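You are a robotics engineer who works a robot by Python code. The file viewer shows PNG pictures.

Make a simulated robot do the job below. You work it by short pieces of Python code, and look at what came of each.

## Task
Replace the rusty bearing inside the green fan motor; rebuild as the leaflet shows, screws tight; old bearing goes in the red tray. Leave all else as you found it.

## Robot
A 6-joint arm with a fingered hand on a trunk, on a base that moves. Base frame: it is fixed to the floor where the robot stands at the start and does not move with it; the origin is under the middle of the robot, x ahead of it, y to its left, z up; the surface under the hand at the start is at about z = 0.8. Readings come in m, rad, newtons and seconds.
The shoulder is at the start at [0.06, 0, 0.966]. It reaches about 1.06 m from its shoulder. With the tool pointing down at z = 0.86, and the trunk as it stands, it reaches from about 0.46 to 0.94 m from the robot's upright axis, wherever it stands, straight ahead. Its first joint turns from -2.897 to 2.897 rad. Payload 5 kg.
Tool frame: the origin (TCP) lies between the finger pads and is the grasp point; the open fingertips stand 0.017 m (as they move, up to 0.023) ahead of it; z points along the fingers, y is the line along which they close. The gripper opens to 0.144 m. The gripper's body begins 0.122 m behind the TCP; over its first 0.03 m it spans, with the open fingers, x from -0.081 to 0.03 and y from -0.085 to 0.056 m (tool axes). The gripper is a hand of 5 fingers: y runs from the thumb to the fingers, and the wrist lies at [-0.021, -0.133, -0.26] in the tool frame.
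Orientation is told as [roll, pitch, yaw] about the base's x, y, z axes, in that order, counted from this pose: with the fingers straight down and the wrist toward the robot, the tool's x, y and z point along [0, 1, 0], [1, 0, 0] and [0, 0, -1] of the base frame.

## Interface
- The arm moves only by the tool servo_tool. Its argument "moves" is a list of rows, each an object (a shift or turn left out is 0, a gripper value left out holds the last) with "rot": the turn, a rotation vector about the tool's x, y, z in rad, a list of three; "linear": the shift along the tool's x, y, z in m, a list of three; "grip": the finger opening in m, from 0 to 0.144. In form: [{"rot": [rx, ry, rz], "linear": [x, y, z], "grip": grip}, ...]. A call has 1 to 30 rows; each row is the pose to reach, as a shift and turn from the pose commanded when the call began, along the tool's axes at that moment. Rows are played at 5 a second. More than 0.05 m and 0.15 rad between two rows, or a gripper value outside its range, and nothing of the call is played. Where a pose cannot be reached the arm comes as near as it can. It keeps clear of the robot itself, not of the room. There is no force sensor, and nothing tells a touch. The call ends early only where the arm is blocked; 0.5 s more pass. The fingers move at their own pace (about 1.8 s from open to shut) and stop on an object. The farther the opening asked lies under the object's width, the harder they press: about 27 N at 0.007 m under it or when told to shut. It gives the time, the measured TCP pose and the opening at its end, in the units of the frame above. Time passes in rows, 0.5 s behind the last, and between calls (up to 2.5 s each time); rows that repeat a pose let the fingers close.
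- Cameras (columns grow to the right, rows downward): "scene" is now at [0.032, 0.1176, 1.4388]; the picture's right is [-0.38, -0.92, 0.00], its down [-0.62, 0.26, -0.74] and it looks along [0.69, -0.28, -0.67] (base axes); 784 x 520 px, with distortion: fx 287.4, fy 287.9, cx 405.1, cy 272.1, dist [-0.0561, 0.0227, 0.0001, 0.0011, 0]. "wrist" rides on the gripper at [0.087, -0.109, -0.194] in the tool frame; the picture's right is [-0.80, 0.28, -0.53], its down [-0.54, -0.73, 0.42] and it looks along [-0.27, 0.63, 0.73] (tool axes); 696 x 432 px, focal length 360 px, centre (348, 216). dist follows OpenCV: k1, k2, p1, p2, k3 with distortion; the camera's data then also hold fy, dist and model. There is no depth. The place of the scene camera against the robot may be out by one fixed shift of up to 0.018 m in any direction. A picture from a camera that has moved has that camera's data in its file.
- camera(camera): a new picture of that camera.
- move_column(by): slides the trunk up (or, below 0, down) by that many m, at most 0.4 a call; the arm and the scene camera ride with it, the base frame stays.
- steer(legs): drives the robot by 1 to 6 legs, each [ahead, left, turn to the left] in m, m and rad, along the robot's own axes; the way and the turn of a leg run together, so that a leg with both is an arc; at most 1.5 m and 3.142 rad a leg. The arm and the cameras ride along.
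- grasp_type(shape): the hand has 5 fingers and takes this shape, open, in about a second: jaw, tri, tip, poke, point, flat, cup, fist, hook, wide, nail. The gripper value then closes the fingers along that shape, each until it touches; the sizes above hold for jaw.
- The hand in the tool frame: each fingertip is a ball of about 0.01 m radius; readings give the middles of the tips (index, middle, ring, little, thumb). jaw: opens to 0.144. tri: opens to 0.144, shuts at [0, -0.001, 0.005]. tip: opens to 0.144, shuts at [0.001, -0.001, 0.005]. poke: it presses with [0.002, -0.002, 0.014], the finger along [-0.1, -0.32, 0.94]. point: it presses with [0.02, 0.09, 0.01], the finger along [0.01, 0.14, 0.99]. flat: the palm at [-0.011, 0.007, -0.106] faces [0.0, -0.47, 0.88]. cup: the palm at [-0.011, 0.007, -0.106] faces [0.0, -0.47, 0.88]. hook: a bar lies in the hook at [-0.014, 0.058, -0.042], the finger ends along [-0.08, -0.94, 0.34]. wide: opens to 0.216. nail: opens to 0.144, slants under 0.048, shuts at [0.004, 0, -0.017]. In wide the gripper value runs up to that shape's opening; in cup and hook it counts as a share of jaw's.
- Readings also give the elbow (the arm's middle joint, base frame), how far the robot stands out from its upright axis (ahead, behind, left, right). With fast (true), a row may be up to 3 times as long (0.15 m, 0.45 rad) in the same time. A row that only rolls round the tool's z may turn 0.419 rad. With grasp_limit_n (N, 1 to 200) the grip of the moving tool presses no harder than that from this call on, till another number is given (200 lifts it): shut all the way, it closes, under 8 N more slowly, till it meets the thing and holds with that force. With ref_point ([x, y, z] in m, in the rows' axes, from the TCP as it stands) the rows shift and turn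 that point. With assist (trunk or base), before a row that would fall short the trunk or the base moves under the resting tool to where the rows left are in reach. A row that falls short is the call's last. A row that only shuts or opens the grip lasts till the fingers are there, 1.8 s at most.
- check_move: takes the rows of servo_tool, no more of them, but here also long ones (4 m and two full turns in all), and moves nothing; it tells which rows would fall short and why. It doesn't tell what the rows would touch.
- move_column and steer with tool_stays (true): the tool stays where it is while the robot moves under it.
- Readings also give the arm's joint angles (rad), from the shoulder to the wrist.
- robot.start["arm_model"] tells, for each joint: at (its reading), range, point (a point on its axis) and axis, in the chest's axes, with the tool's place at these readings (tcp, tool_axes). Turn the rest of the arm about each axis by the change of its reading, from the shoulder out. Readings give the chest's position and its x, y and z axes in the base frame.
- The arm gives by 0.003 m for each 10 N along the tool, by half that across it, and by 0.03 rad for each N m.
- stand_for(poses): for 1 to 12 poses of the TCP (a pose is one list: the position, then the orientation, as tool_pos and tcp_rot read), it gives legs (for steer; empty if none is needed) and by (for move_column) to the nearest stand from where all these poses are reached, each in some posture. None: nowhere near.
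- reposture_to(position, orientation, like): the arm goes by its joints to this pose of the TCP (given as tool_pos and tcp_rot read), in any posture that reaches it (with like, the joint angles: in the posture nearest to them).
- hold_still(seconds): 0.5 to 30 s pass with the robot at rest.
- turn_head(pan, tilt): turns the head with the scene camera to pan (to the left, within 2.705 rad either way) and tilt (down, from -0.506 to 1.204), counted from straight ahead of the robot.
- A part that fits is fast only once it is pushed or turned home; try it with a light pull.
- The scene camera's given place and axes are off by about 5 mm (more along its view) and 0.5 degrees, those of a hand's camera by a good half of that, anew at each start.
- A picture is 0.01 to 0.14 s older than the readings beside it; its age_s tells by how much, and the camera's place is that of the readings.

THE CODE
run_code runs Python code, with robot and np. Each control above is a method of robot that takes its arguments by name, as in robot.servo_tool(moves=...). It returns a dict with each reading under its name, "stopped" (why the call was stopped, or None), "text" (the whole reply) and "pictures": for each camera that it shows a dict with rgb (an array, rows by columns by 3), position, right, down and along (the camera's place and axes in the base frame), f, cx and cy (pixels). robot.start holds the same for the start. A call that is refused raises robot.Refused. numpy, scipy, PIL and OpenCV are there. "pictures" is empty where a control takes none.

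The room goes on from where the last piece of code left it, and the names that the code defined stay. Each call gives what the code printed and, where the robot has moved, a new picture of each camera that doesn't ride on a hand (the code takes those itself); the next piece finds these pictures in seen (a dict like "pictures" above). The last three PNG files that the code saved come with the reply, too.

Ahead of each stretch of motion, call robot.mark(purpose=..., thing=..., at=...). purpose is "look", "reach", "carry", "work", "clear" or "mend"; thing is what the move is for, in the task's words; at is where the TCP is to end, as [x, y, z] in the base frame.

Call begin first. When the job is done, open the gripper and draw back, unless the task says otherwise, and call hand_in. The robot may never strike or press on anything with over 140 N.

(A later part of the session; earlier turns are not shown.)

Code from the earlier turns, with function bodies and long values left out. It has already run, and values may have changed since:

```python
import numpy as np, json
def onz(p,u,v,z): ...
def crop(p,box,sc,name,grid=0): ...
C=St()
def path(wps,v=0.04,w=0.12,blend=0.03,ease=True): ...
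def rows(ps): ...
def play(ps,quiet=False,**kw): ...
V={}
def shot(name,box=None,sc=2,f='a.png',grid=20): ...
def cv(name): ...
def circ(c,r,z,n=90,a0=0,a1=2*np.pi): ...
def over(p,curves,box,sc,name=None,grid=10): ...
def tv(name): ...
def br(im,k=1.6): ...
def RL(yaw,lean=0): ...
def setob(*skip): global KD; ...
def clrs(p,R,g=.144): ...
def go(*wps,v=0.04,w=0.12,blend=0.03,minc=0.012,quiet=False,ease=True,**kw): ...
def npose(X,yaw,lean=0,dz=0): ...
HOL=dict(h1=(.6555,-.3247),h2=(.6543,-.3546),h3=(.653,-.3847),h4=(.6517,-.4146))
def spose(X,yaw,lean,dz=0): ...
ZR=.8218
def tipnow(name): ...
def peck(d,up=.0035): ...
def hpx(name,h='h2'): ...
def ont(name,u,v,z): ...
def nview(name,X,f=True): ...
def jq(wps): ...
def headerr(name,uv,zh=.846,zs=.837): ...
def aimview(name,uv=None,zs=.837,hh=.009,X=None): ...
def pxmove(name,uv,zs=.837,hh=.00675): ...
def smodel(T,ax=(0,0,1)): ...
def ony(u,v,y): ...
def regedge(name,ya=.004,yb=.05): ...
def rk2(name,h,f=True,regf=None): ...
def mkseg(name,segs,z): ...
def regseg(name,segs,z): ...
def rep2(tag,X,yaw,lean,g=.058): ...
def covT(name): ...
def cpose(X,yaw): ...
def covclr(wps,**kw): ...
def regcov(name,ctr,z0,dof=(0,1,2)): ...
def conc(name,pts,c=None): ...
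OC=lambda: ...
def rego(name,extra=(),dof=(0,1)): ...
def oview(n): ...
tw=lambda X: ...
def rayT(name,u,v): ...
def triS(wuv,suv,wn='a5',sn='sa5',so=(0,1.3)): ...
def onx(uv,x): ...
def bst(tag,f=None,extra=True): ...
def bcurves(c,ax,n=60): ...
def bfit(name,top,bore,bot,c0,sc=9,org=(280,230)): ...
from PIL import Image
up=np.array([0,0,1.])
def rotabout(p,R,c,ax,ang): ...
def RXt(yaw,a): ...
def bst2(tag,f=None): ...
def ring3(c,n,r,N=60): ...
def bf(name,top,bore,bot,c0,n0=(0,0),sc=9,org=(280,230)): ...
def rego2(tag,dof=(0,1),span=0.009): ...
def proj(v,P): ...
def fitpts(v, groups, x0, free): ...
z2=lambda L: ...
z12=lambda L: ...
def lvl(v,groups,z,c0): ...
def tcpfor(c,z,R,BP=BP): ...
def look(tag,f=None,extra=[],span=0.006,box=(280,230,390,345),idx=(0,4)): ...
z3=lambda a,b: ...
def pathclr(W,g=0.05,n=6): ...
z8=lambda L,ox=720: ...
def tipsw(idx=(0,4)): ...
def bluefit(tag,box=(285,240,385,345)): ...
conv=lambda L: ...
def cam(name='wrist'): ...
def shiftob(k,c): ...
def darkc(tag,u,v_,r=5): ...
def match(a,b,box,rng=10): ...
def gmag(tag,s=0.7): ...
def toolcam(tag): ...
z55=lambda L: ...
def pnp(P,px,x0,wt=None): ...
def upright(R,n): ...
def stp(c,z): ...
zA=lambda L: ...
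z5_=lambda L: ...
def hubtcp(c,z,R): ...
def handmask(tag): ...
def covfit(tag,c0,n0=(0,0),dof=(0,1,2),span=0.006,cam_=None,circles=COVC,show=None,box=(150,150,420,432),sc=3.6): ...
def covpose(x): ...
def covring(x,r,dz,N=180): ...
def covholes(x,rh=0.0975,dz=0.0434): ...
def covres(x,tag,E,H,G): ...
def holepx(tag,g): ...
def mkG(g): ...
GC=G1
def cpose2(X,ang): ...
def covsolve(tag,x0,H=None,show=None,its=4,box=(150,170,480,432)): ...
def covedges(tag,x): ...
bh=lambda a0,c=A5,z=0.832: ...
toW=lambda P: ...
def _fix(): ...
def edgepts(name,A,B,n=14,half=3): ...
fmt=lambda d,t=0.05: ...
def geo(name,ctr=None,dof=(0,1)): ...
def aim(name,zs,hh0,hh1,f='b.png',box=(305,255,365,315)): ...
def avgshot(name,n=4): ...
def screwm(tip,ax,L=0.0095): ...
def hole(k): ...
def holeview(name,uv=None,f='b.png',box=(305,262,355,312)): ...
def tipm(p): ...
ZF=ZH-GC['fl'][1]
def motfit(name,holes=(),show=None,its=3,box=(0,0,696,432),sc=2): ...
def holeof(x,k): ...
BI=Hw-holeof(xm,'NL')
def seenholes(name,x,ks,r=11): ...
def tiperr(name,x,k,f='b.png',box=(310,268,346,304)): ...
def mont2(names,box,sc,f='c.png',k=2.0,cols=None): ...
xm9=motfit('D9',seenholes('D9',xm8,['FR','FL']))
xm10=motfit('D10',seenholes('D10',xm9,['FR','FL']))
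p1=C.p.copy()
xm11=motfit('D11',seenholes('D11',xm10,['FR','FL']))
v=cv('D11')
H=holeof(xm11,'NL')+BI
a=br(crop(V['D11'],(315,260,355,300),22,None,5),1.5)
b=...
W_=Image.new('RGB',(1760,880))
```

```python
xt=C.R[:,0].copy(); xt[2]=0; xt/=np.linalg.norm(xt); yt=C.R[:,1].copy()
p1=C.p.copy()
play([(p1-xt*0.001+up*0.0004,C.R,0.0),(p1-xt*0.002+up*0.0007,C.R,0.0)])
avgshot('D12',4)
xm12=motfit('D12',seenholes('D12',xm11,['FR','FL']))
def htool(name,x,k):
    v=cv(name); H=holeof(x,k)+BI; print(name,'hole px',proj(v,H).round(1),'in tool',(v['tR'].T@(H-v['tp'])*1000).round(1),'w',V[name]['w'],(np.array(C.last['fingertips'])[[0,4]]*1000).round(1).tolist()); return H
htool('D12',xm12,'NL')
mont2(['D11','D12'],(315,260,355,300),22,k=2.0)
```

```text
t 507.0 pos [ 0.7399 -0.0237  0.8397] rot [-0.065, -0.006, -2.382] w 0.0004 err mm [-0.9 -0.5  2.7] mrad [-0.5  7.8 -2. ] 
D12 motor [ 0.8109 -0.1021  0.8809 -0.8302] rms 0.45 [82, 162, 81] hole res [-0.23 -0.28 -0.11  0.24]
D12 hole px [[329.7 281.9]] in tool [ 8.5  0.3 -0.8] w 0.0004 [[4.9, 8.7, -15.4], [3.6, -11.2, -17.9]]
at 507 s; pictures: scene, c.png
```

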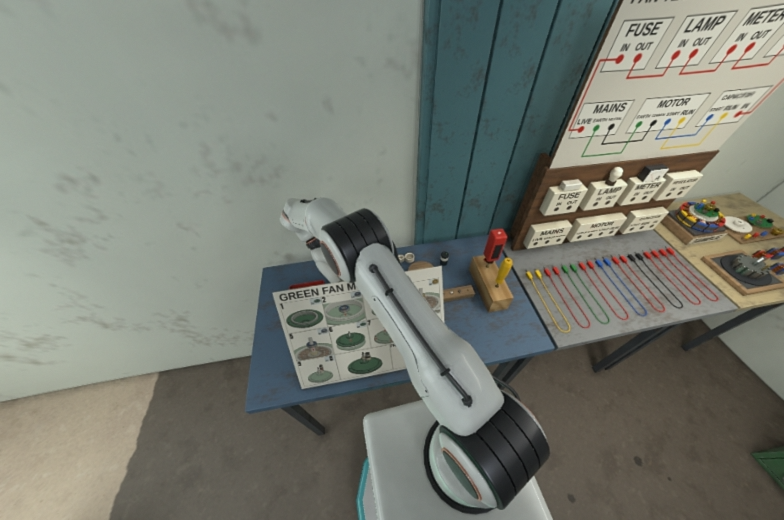

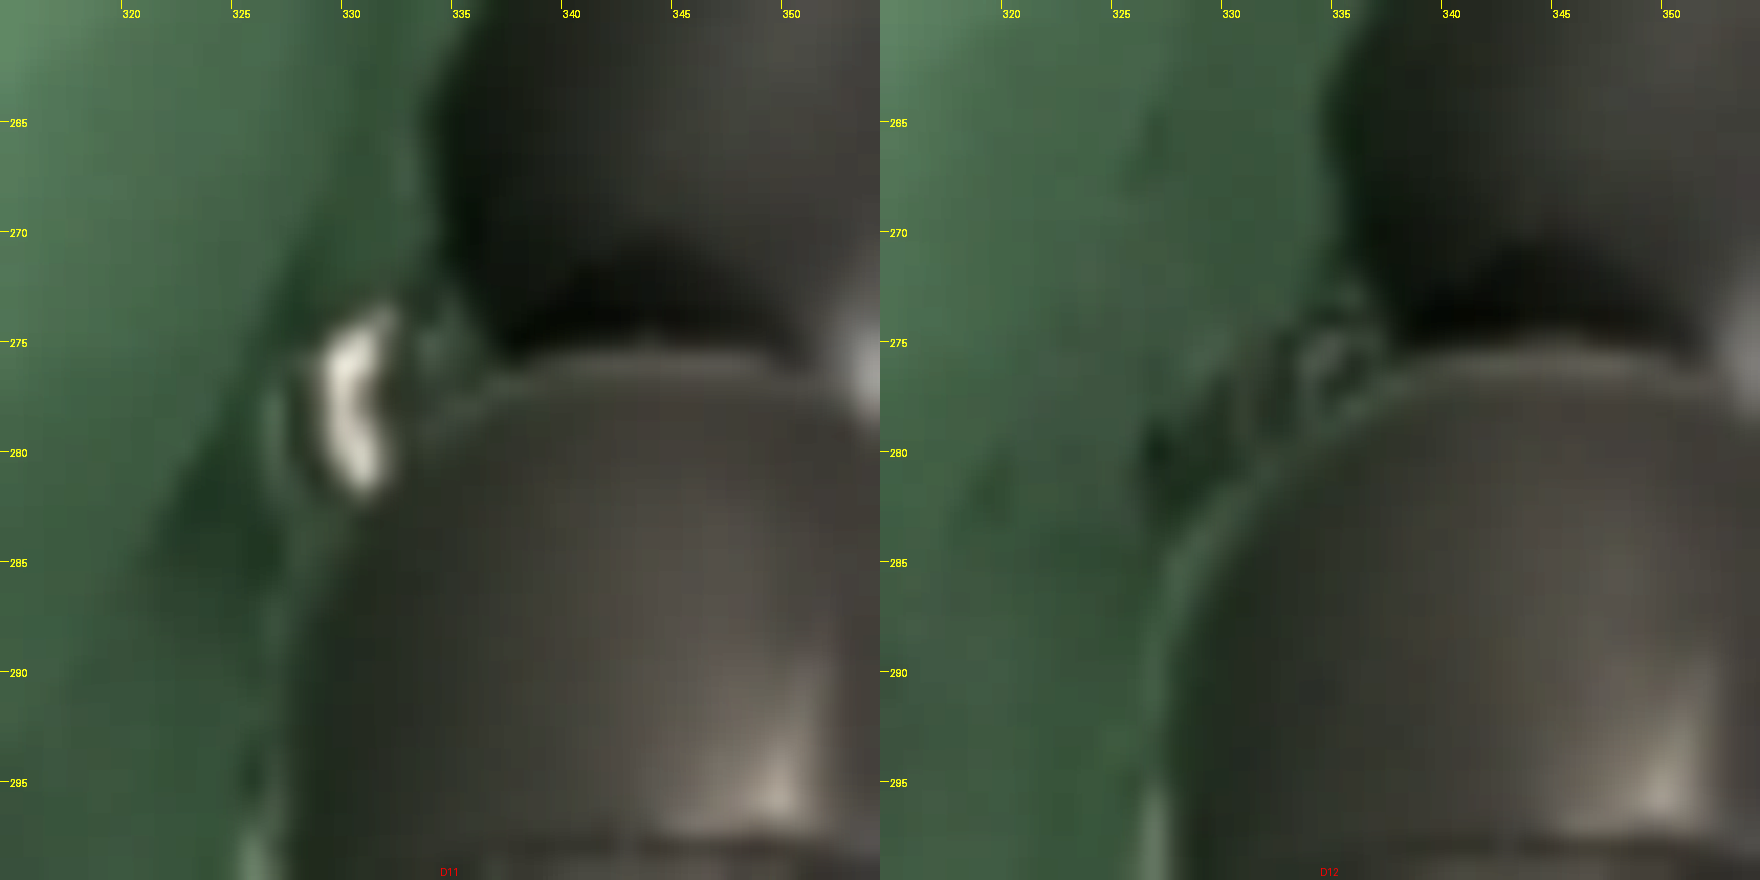

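```python
robot.mark(purpose='clear',thing='screw',at=(C.p+up*0.01).round(4).tolist())
p1=C.p+xt*0.0006-up*0.0005
play([(p1,C.R,0.0),(p1,C.R,0.008),(p1,C.R,0.018),(p1,C.R,0.018)])
avgshot('D13',4)
xm13=motfit('D13',seenholes('D13',xm12,['FR','FL'])); H=htool('D13',xm13,'NL')
def headview(name,H,f='b.png',h0=0.0035,ref=None):
    v=cv(name);u,w_=proj(v,H+up*0.005)[0].round().astype(int);box=(u-18,w_-18,u+18,w_+18)
    ims=[br(over(v,[circ(H[:2],.0029,H[2],24),circ(H[:2],.004,H[2]+h0,24),circ(H[:2],.004,H[2]+h0+.0045,24)],box,20,None,5),2.2),br(crop(v,box,20,None,5),2.2)]
    if ref: ims.append(br(crop(V[ref],box,20,None,5),2.2))
    W_=Image.new('RGB',(720*len(ims),720))
    for i,im in enumerate(ims): W_.paste(im,(720*i,0))
    Image.fromarray(np.asarray(W_).copy()).save(f)
headview('D13',H,ref='j1')
```

```text
t 509.1 pos [ 0.7415 -0.0236  0.8392] rot [-0.062, -0.007, -2.379] w 0.0182 err mm [ 0.3 -0.   2.7] mrad [-3.4  6.4  1. ] 
D13 motor [ 0.8113 -0.1021  0.881  -0.8303] rms 0.41 [86, 159, 82] hole res [-0.32 -0.18 -0.14  0.64]
D13 hole px [[331.9 281.4]] in tool [ 7.5  1.1 -1.5] w 0.0182 [[3.9, 20.1, -16.4], [2.8, -20.4, -18.1]]
at 509 s; pictures: scene
```

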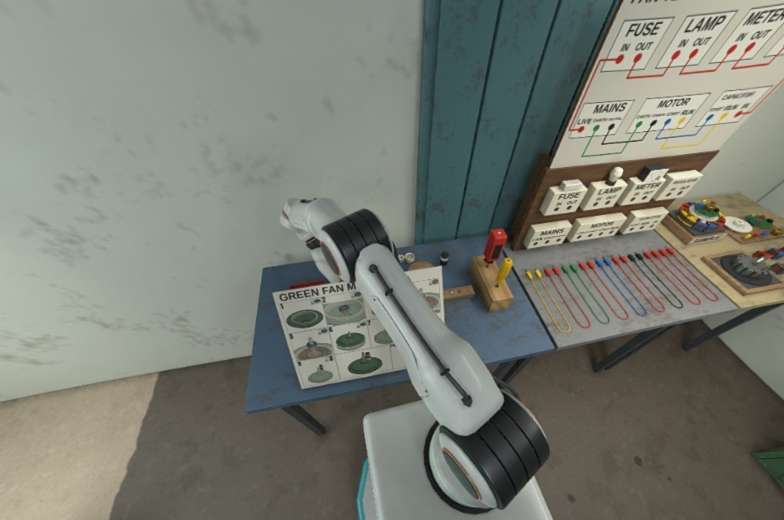

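View /workdir/runs/start0/b.png

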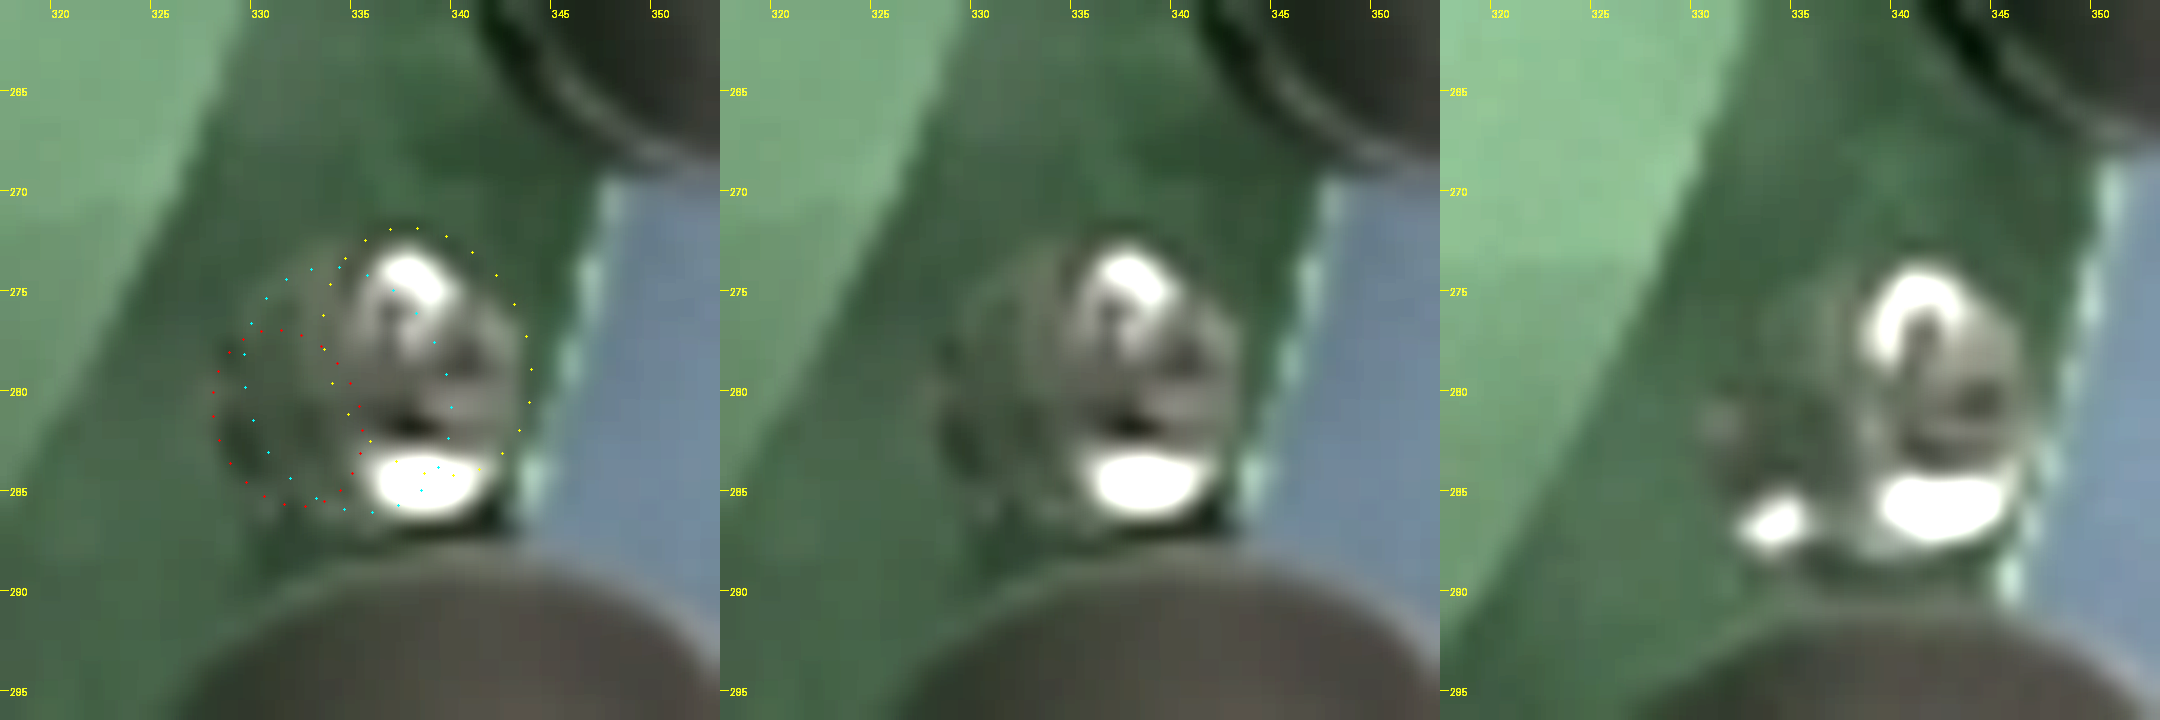

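```python
for h,lean in (('h3',.04),('h2',.14)):
    for yaw in (-2.38,-2.1,-1.9,-1.25):
        p_,R_=npose(np.r_[HOL[h],ZR],yaw,lean); print(h,yaw,lean,fmt(clrs(p_,R_,0.02)))
X3=np.r_[HOL['h3'],ZR]; NP=np.array([0.0048,-0.0003,-0.004])
wps=[(C.p+up*0.03,C.R,0.018),(np.array([0.715,-0.10,0.905]),RL(-2.3,0.05),0.02),(np.array([0.68,-0.29,0.905]),RL(-2.12,0.04),0.02),(*npose(X3,-2.1,0.04,0.045),0.02),(*npose(X3,-2.1,0.04,0.012),0.02)]
pathclr(wps,0.02); ps=path(wps,0.04,0.12,0.025); print(len(ps)); print(robot.check_move(moves=rows(ps))['text'])
```

```text
h3 -2.38 0.04 {'yel': 0.043, 'block': 0.027}
h3 -2.1 0.04 {'red': 0.045, 'yel': 0.039, 'block': 0.02}
h3 -1.9 0.04 {'leaf': 0.036, 'red': 0.04, 'yel': 0.041, 'block': 0.018}
h3 -1.25 0.04 {'leaf': -0.035, 'red': 0.038, 'yel': 0.021, 'block': 0.014}
h2 -2.38 0.14 {}
h2 -2.1 0.14 {'block': 0.047}
h2 -1.9 0.14 {'block': 0.046}
h2 -1.25 0.14 {'leaf': -0.013, 'block': 0.047}
leaf (0.035, [0.686, -0.258, 0.905])
red (0.045, [0.649, -0.382, 0.83])
yel (0.039, [0.649, -0.382, 0.863])
block (0.025, [0.649, -0.382, 0.83])
wall (0.056, [0.741, -0.024, 0.866])
shaft (0.051, [0.709, -0.132, 0.905])
dome (0.01, [0.741, -0.024, 0.852])
13
every row is in reach
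fingertips at the last pose, as now bent (base frame): [[0.643, -0.402, 0.847], [0.644, -0.373, 0.899], [0.626, -0.358, 0.912], [0.613, -0.348, 0.921], [0.662, -0.367, 0.849]]
at 509 s; pictures: scene
```

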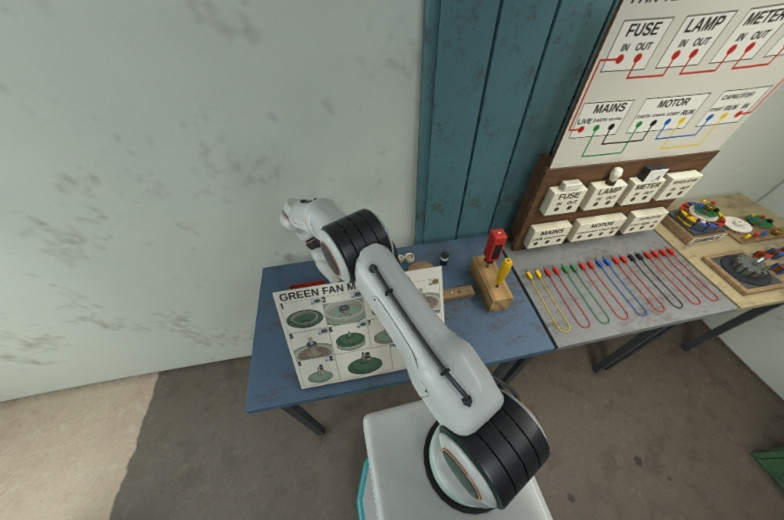

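```python
robot.mark(purpose='reach',thing='screw',at=npose(X3,-2.1,0.04,0)[0].round(4).tolist())
go(*wps,v=0.04,w=0.12,blend=0.02,minc=0.002)
shot('E0',f='a.png'); tipsw(); aim('E0',ZR,0.0005,0.005,f='e.png')
```

```text
t 512.8 pos [ 0.6476 -0.3809  0.8312] rot [-0.039, -0.003, -2.099] w 0.0195 err mm [-1.2  1.5  1.2] mrad [-3.1  0.6  1. ] 
tips [[640.8, -401.4, 846.9], [661.0, -364.5, 849.1]] tool [[3.8, 21.2, -15.8], [2.6, -20.9, -18.1]]
N [ 0.653  -0.384   0.8353]
at 513 s; pictures: scene, a.png, e.png
```

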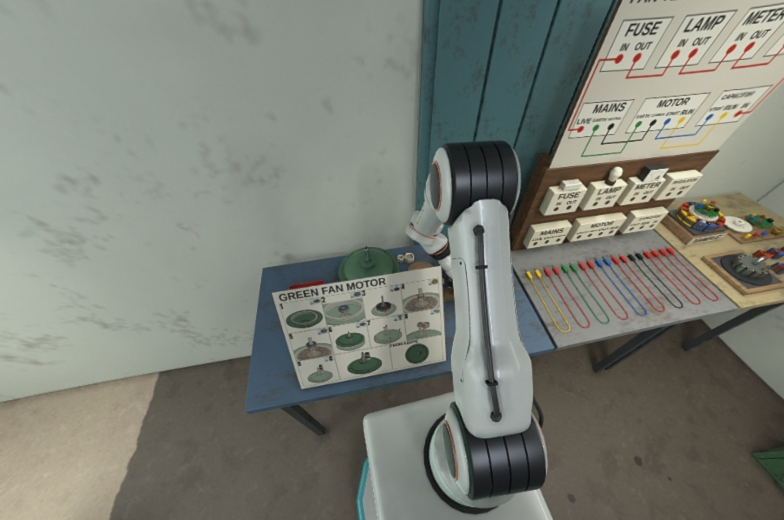

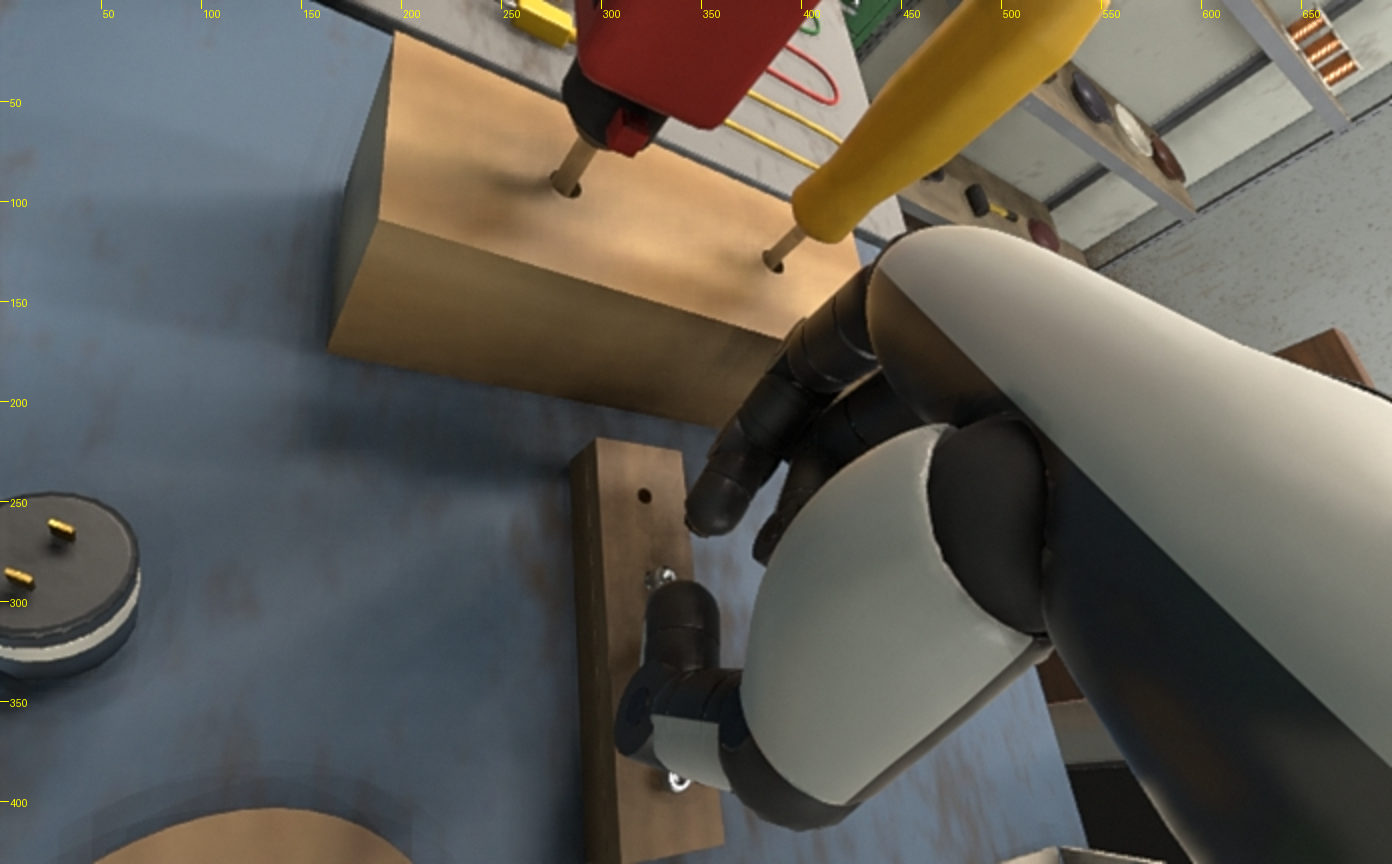

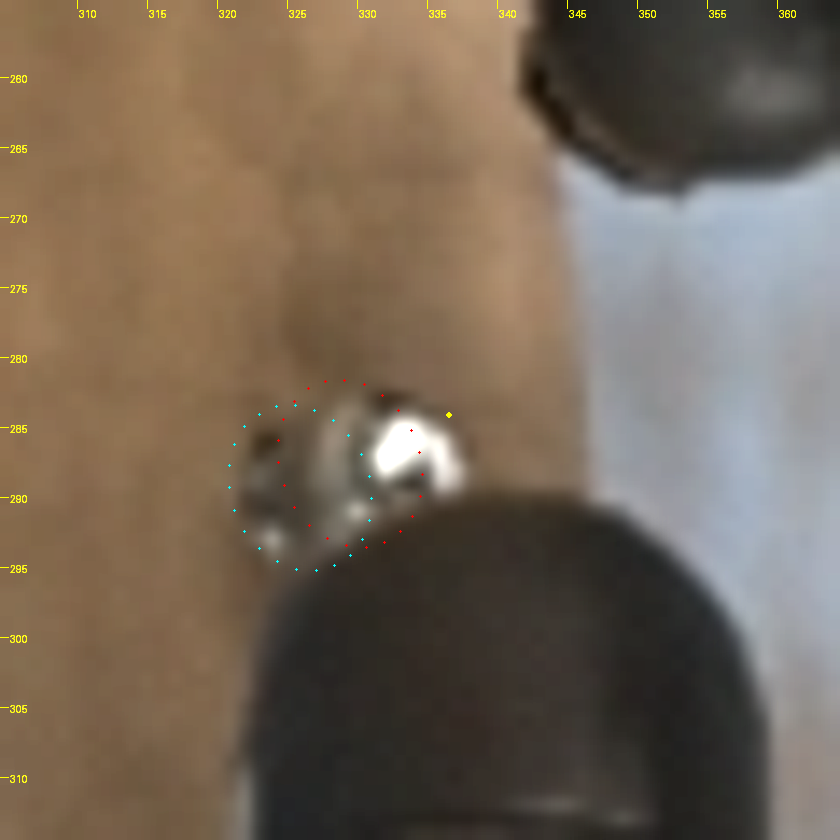

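```python
v=cv('E0'); h4w=onz(v,*darkc('E0',322,247.5,7),ZR); h3w=h4w+np.r_[np.subtract(HOL['h3'],HOL['h4']),0]; print(h4w,h3w,proj(v,h3w))
e=pxmove('E0',(331,289.5),ZR,0.005); N=v['tp']+v['tR']@NP; e2=h3w-N; print(e2*1000)
e=(e+e2)/2
p1=C.p+e
play([(p1+up*0.007,C.R,0.02),(p1+up*0.002,C.R,0.02),(p1-up*0.0005,C.R,0.02)])
shot('E1',f=None); tipsw(); aim('E1',ZR,0.003,0.0075,f='e1.png')
```

```text
[ 0.6518 -0.4137  0.8218] [ 0.6533 -0.3837  0.8218] [[325.2214 289.8984]]
move [ -0.9   1.3 -13.5]
[  0.3364   0.2584 -13.531 ]
t 513.8 pos [ 0.6473 -0.3816  0.817 ] rot [-0.039, -0.003, -2.099] w 0.0196 err mm [-1.2  0.1  1. ] mrad [-3.1  0.6  1. ] 
tips [[640.5, -402.1, 832.7], [660.7, -365.2, 834.9]] tool [[3.8, 21.2, -15.8], [2.6, -20.9, -18.1]]
N [ 0.6516 -0.3844  0.8206]
at 514 s; pictures: scene, e1.png
```

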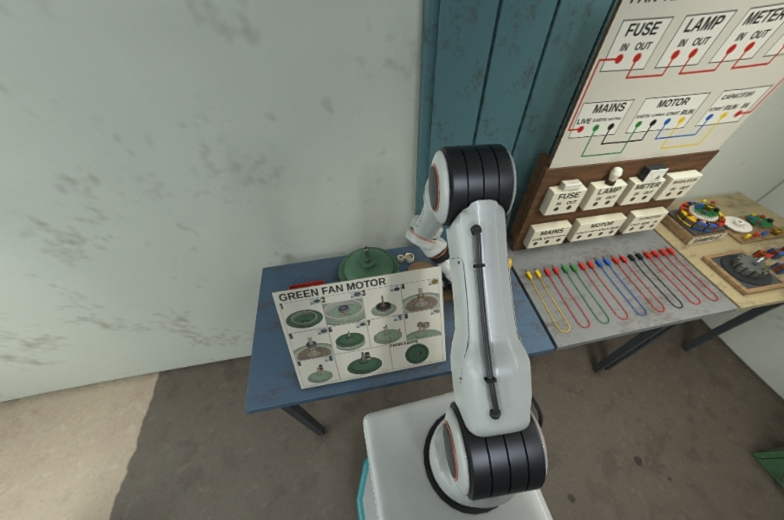

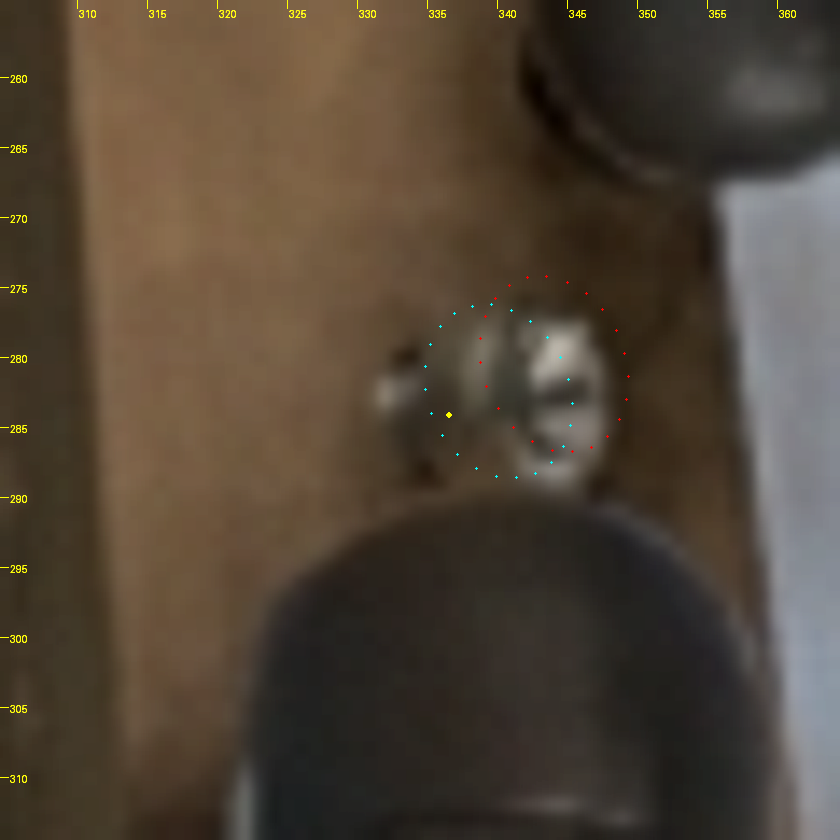

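```python
p1=C.p+[0.0003,0.0004,0]
play([(p1,C.R,0.0)]*3,grasp_limit_n=5)
shot('E2',f=None); tipsw()
robot.mark(purpose='carry',thing='screw',at=npose(hole('FL')+up*0.004,-0.81,0.04)[0].round(4).tolist())
play([(p1+up*dz,C.R,0.0) for dz in (0.003,0.008,0.016,0.022)])
avgshot('E3',4); tipsw()
mont2(['E1','E2','E3'],(310,262,355,307),15,f='e3.png',k=1.9)
```

```text
t 515.9 pos [ 0.6473 -0.3813  0.8175] rot [-0.039, -0.003, -2.099] w 0.0011 err mm [-1.5 -0.   1.5] mrad [-3.1  0.6  1. ] 
tips [[648.1, -392.6, 833.7], [657.3, -371.5, 834.9]] tool [[5.8, 9.4, -16.4], [3.0, -13.4, -17.6]]
t 517.2 pos [ 0.6483 -0.3816  0.8382] rot [-0.039, -0.003, -2.099] w 0.0 err mm [-0.5 -0.3  0.2] mrad [-3.1  0.6  1. ] 
tips [[649.5, -390.5, 854.2], [658.3, -371.8, 855.6]] tool [[4.9, 7.1, -16.2], [3.0, -13.4, -17.6]]
at 517 s; pictures: scene
```

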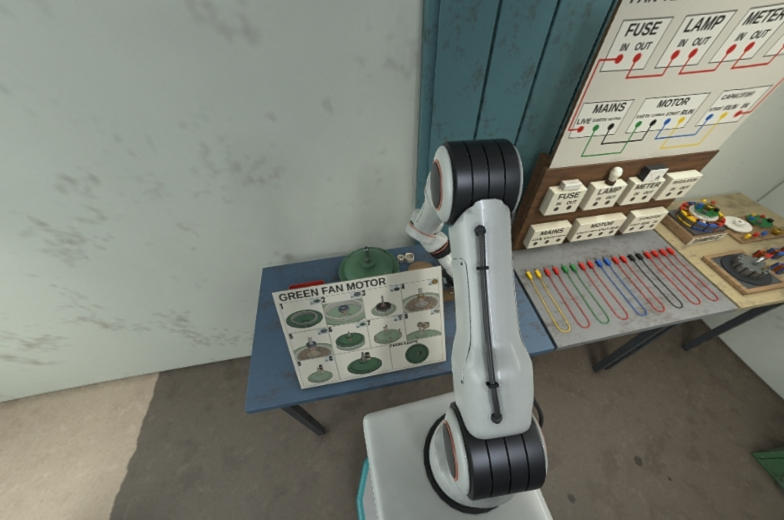

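View /workdir/runs/start0/e3.png

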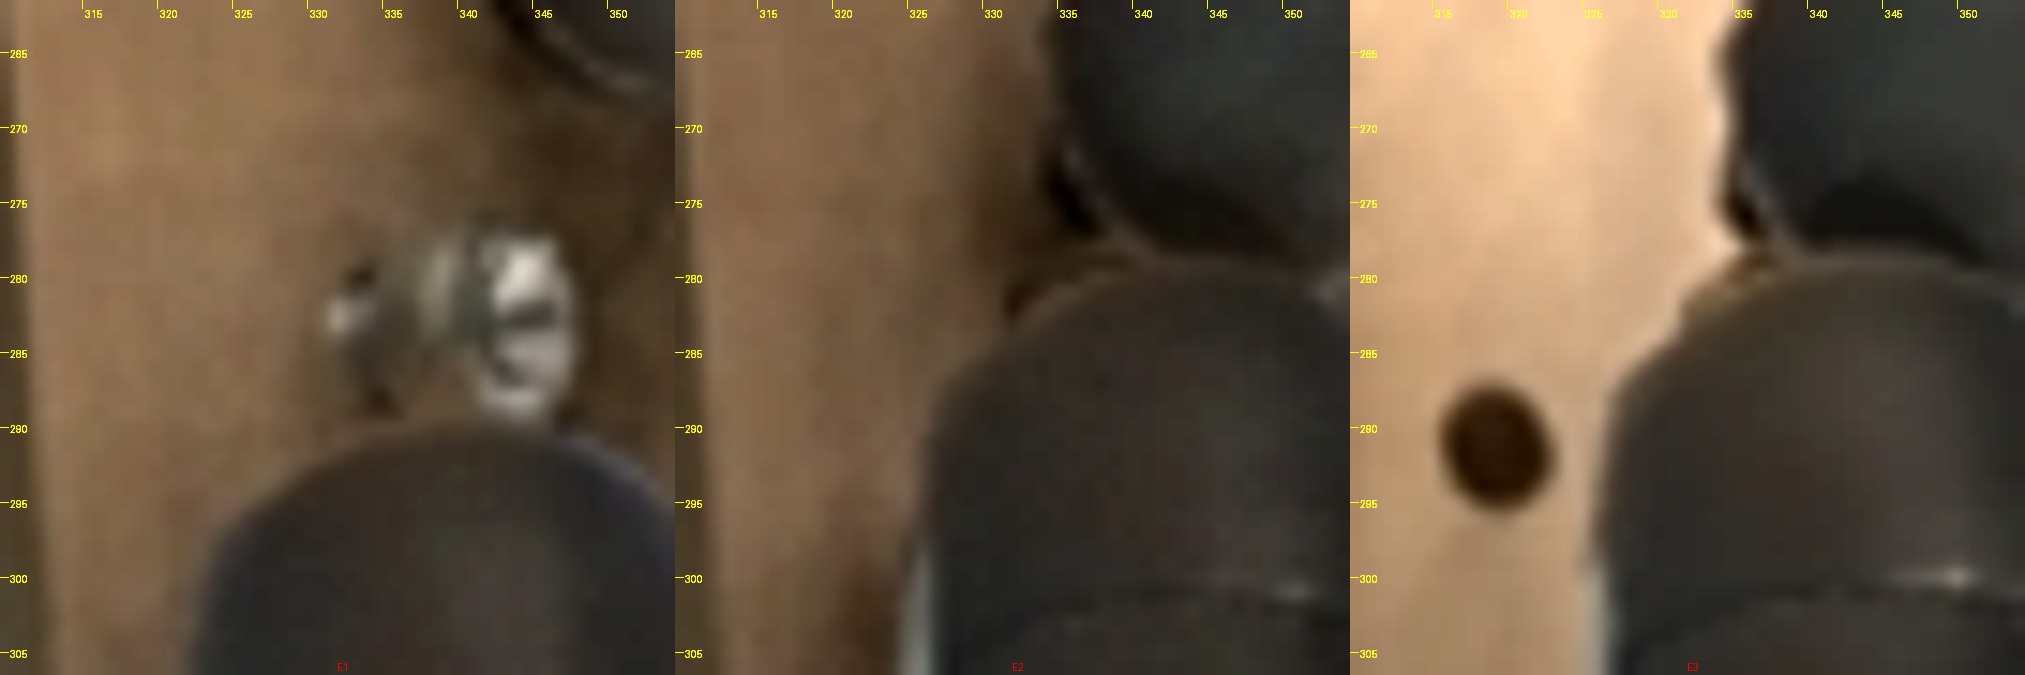

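```python
v3=cv('E3'); h3=onz(v3,*darkc('E3',319.3,291.4,7),ZR); q=proj(v3,h3-np.r_[np.subtract(HOL['h3'],HOL['h4']),0])[0]; h4=onz(v3,*darkc('E3',*q,7),ZR); print(h3,h4,np.linalg.norm(h3-h4))
for t in ['E1','E2','E3']:
    vv=cv(t); q=proj(vv,h4)[0]; h4b=onz(vv,*darkc(t,*q,7),ZR); h3b=h4b+h3-h4
    print(t,'axis in tool at z=+4',(vv['tR'].T@(np.r_[h3b[:2],vv['tp'][2]-0.004]-vv['tp'])*1000).round(1),'tp z',vv['tp'][2].round(4))
a=br(over(tv('E3'),screwm([0.0058,-0.0008,0.004],C.R.T@up),(318,268,348,298),24,None,5),1.9)
b=br(crop(V['E3'],(318,268,348,298),24,None,5),1.9); c_=br(crop(V['D3b'],(318,268,348,298),24,None,5),1.9)
W_=Image.new('RGB',(2160,720));W_.paste(a,(0,0));W_.paste(b,(720,0));W_.paste(c_,(1440,0));W_.save('b.png')
```

```text
[ 0.6537 -0.3837  0.8218] [ 0.6525 -0.4137  0.8218] 0.029998500128284675
E1 axis in tool at z=+4 [ 5.9 -1.   3.8] tp z 0.8168
E2 axis in tool at z=+4 [ 6.  -0.6  3.8] tp z 0.8173
E3 axis in tool at z=+4 [ 6.  -0.7  3.8] tp z 0.8378
at 517 s; pictures: none, as the robot has not moved
```

View /workdir/runs/start0/b.png

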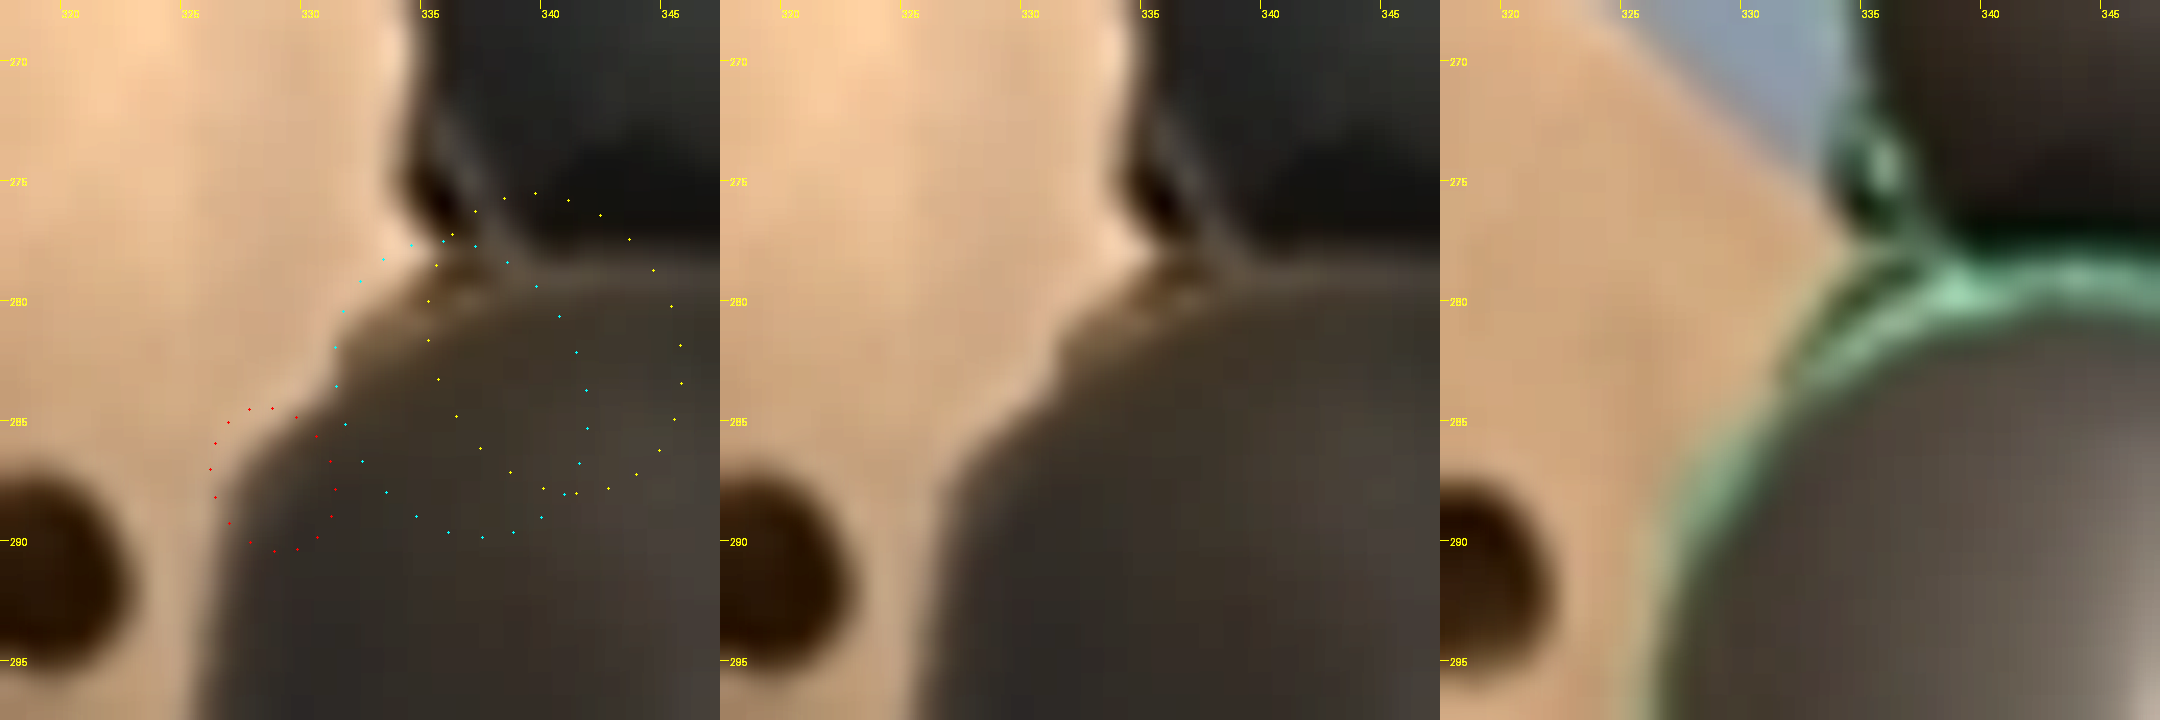

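```python
STIP=np.array([0.0054,-0.0004,0.0048])
AX=np.array([0.8109,-0.1021]); AH=-0.8312; ZH=0.8802
SA={'FR':AH,'FL':AH+np.pi/2,'NL':AH+np.pi,'NR':AH-np.pi/2}
X=hole('FL'); print(X)
wps=[(C.p+[0.003,0.008,0.045],C.R,0.0),(np.array([0.72,-0.26,0.965]),RL(-1.8,0.04),0.0),(np.array([0.82,-0.11,1.005]),RL(-1.25,0.04),0.0),(np.array([0.878,-0.036,0.975]),RL(-0.88,0.04),0.0),(*spose(X,-0.81,0.04,0.05),0.0),(*spose(X,-0.81,0.04,0.009),0.0)]
pathclr(wps,0.01); ps=path(wps,0.04,0.12,0.025); print(len(ps)); print(robot.check_move(moves=rows(ps))['text'])
```

```text
[ 0.8829 -0.0364  0.8387]
leaf (0.046, [0.686, -0.317, 0.924])
red (0.047, [0.649, -0.38, 0.845])
yel (0.042, [0.649, -0.38, 0.845])
block (0.038, [0.649, -0.38, 0.845])
wall (0.038, [0.879, -0.04, 0.88])
shaft (0.015, [0.879, -0.04, 0.853])
dome (-0.004, [0.879, -0.04, 0.853])
17
every row is in reach
fingertips at the last pose, as now bent (base frame): [[0.889, -0.043, 0.87], [0.87, -0.044, 0.935], [0.851, -0.058, 0.946], [0.839, -0.068, 0.954], [0.873, -0.029, 0.872]]
at 517 s; pictures: scene
```

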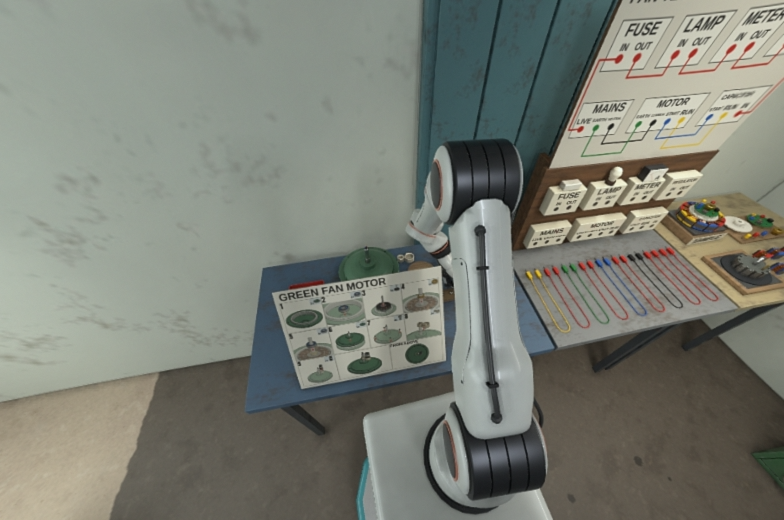

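```python
setob('coverP','stator','rotor','rack','dome')
go(*wps,v=0.04,w=0.12,blend=0.025,minc=0.008)
shot('E4',f='a.png'); tipsw(); T=holeview('E4',f='e4.png')
```

```text
t 521.7 pos [ 0.8796 -0.0413  0.8537] rot [-0.041, 0.002, -0.809] w 0.0 err mm [ 0.2 -1.   1. ] mrad [0.8 2.1 1. ] 
tips [[889.1, -44.1, 869.4], [873.1, -29.1, 871.2]] tool [[4.3, 8.5, -15.9], [3.0, -13.4, -17.6]]
tip [ 0.8829 -0.0381  0.8496] px under tip [[320.5 291.7]]
at 522 s; pictures: scene, a.png, e4.png
```

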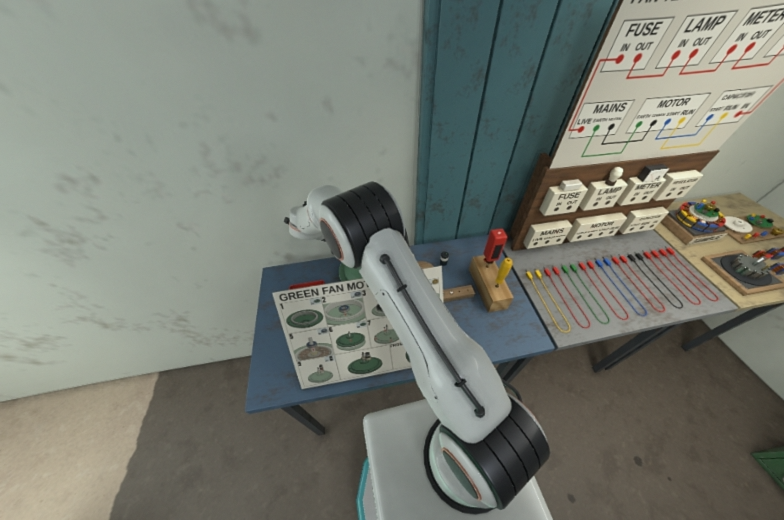

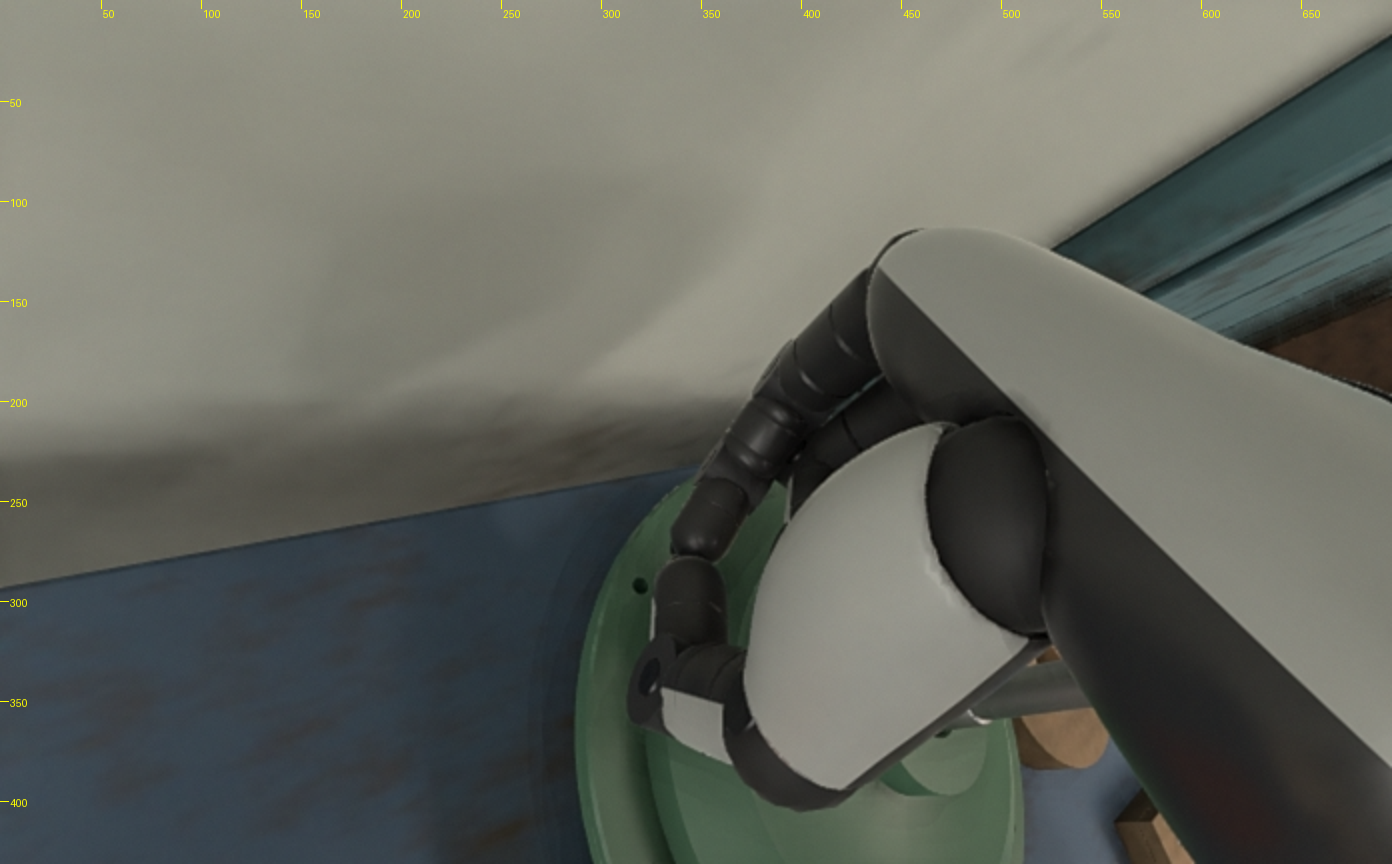

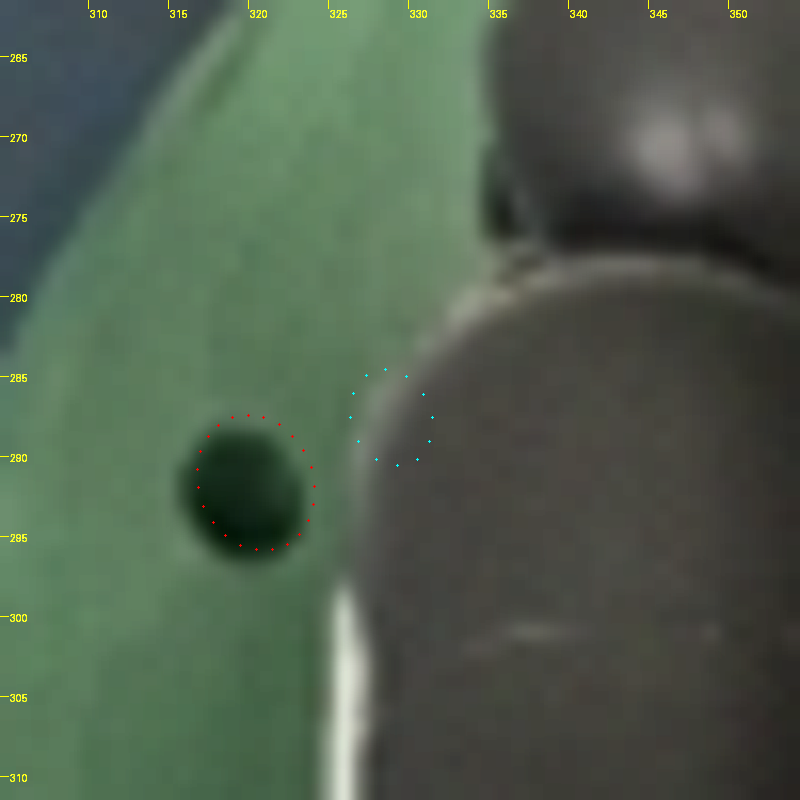

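```python
hp=(319.65,292.4)
xe=motfit('E4',[hp],show='e5.png',box=(270,220,530,432),sc=5)
v=cv('E4'); zf=xe[2]-GC['fl'][1]; Hw=onz(v,*hp,zf); T=v['tp']+v['tR']@STIP; BI=Hw-holeof(xe,'FL'); print(Hw,((Hw-T)*1000).round(1),BI*1000, ((onz(v,*hp,ZF)-T)*1000).round(1))
```

```text
E4 motor [ 0.8106 -0.103   0.8802 -0.8312] rms 0.00 [0, 0, 0] hole res [0. 0.]
[ 0.8826 -0.0373  0.8387] [ -0.3   0.9 -10.9] [0. 0. 0.] [ -0.3   0.9 -10.9]
at 522 s; pictures: e5.png
```

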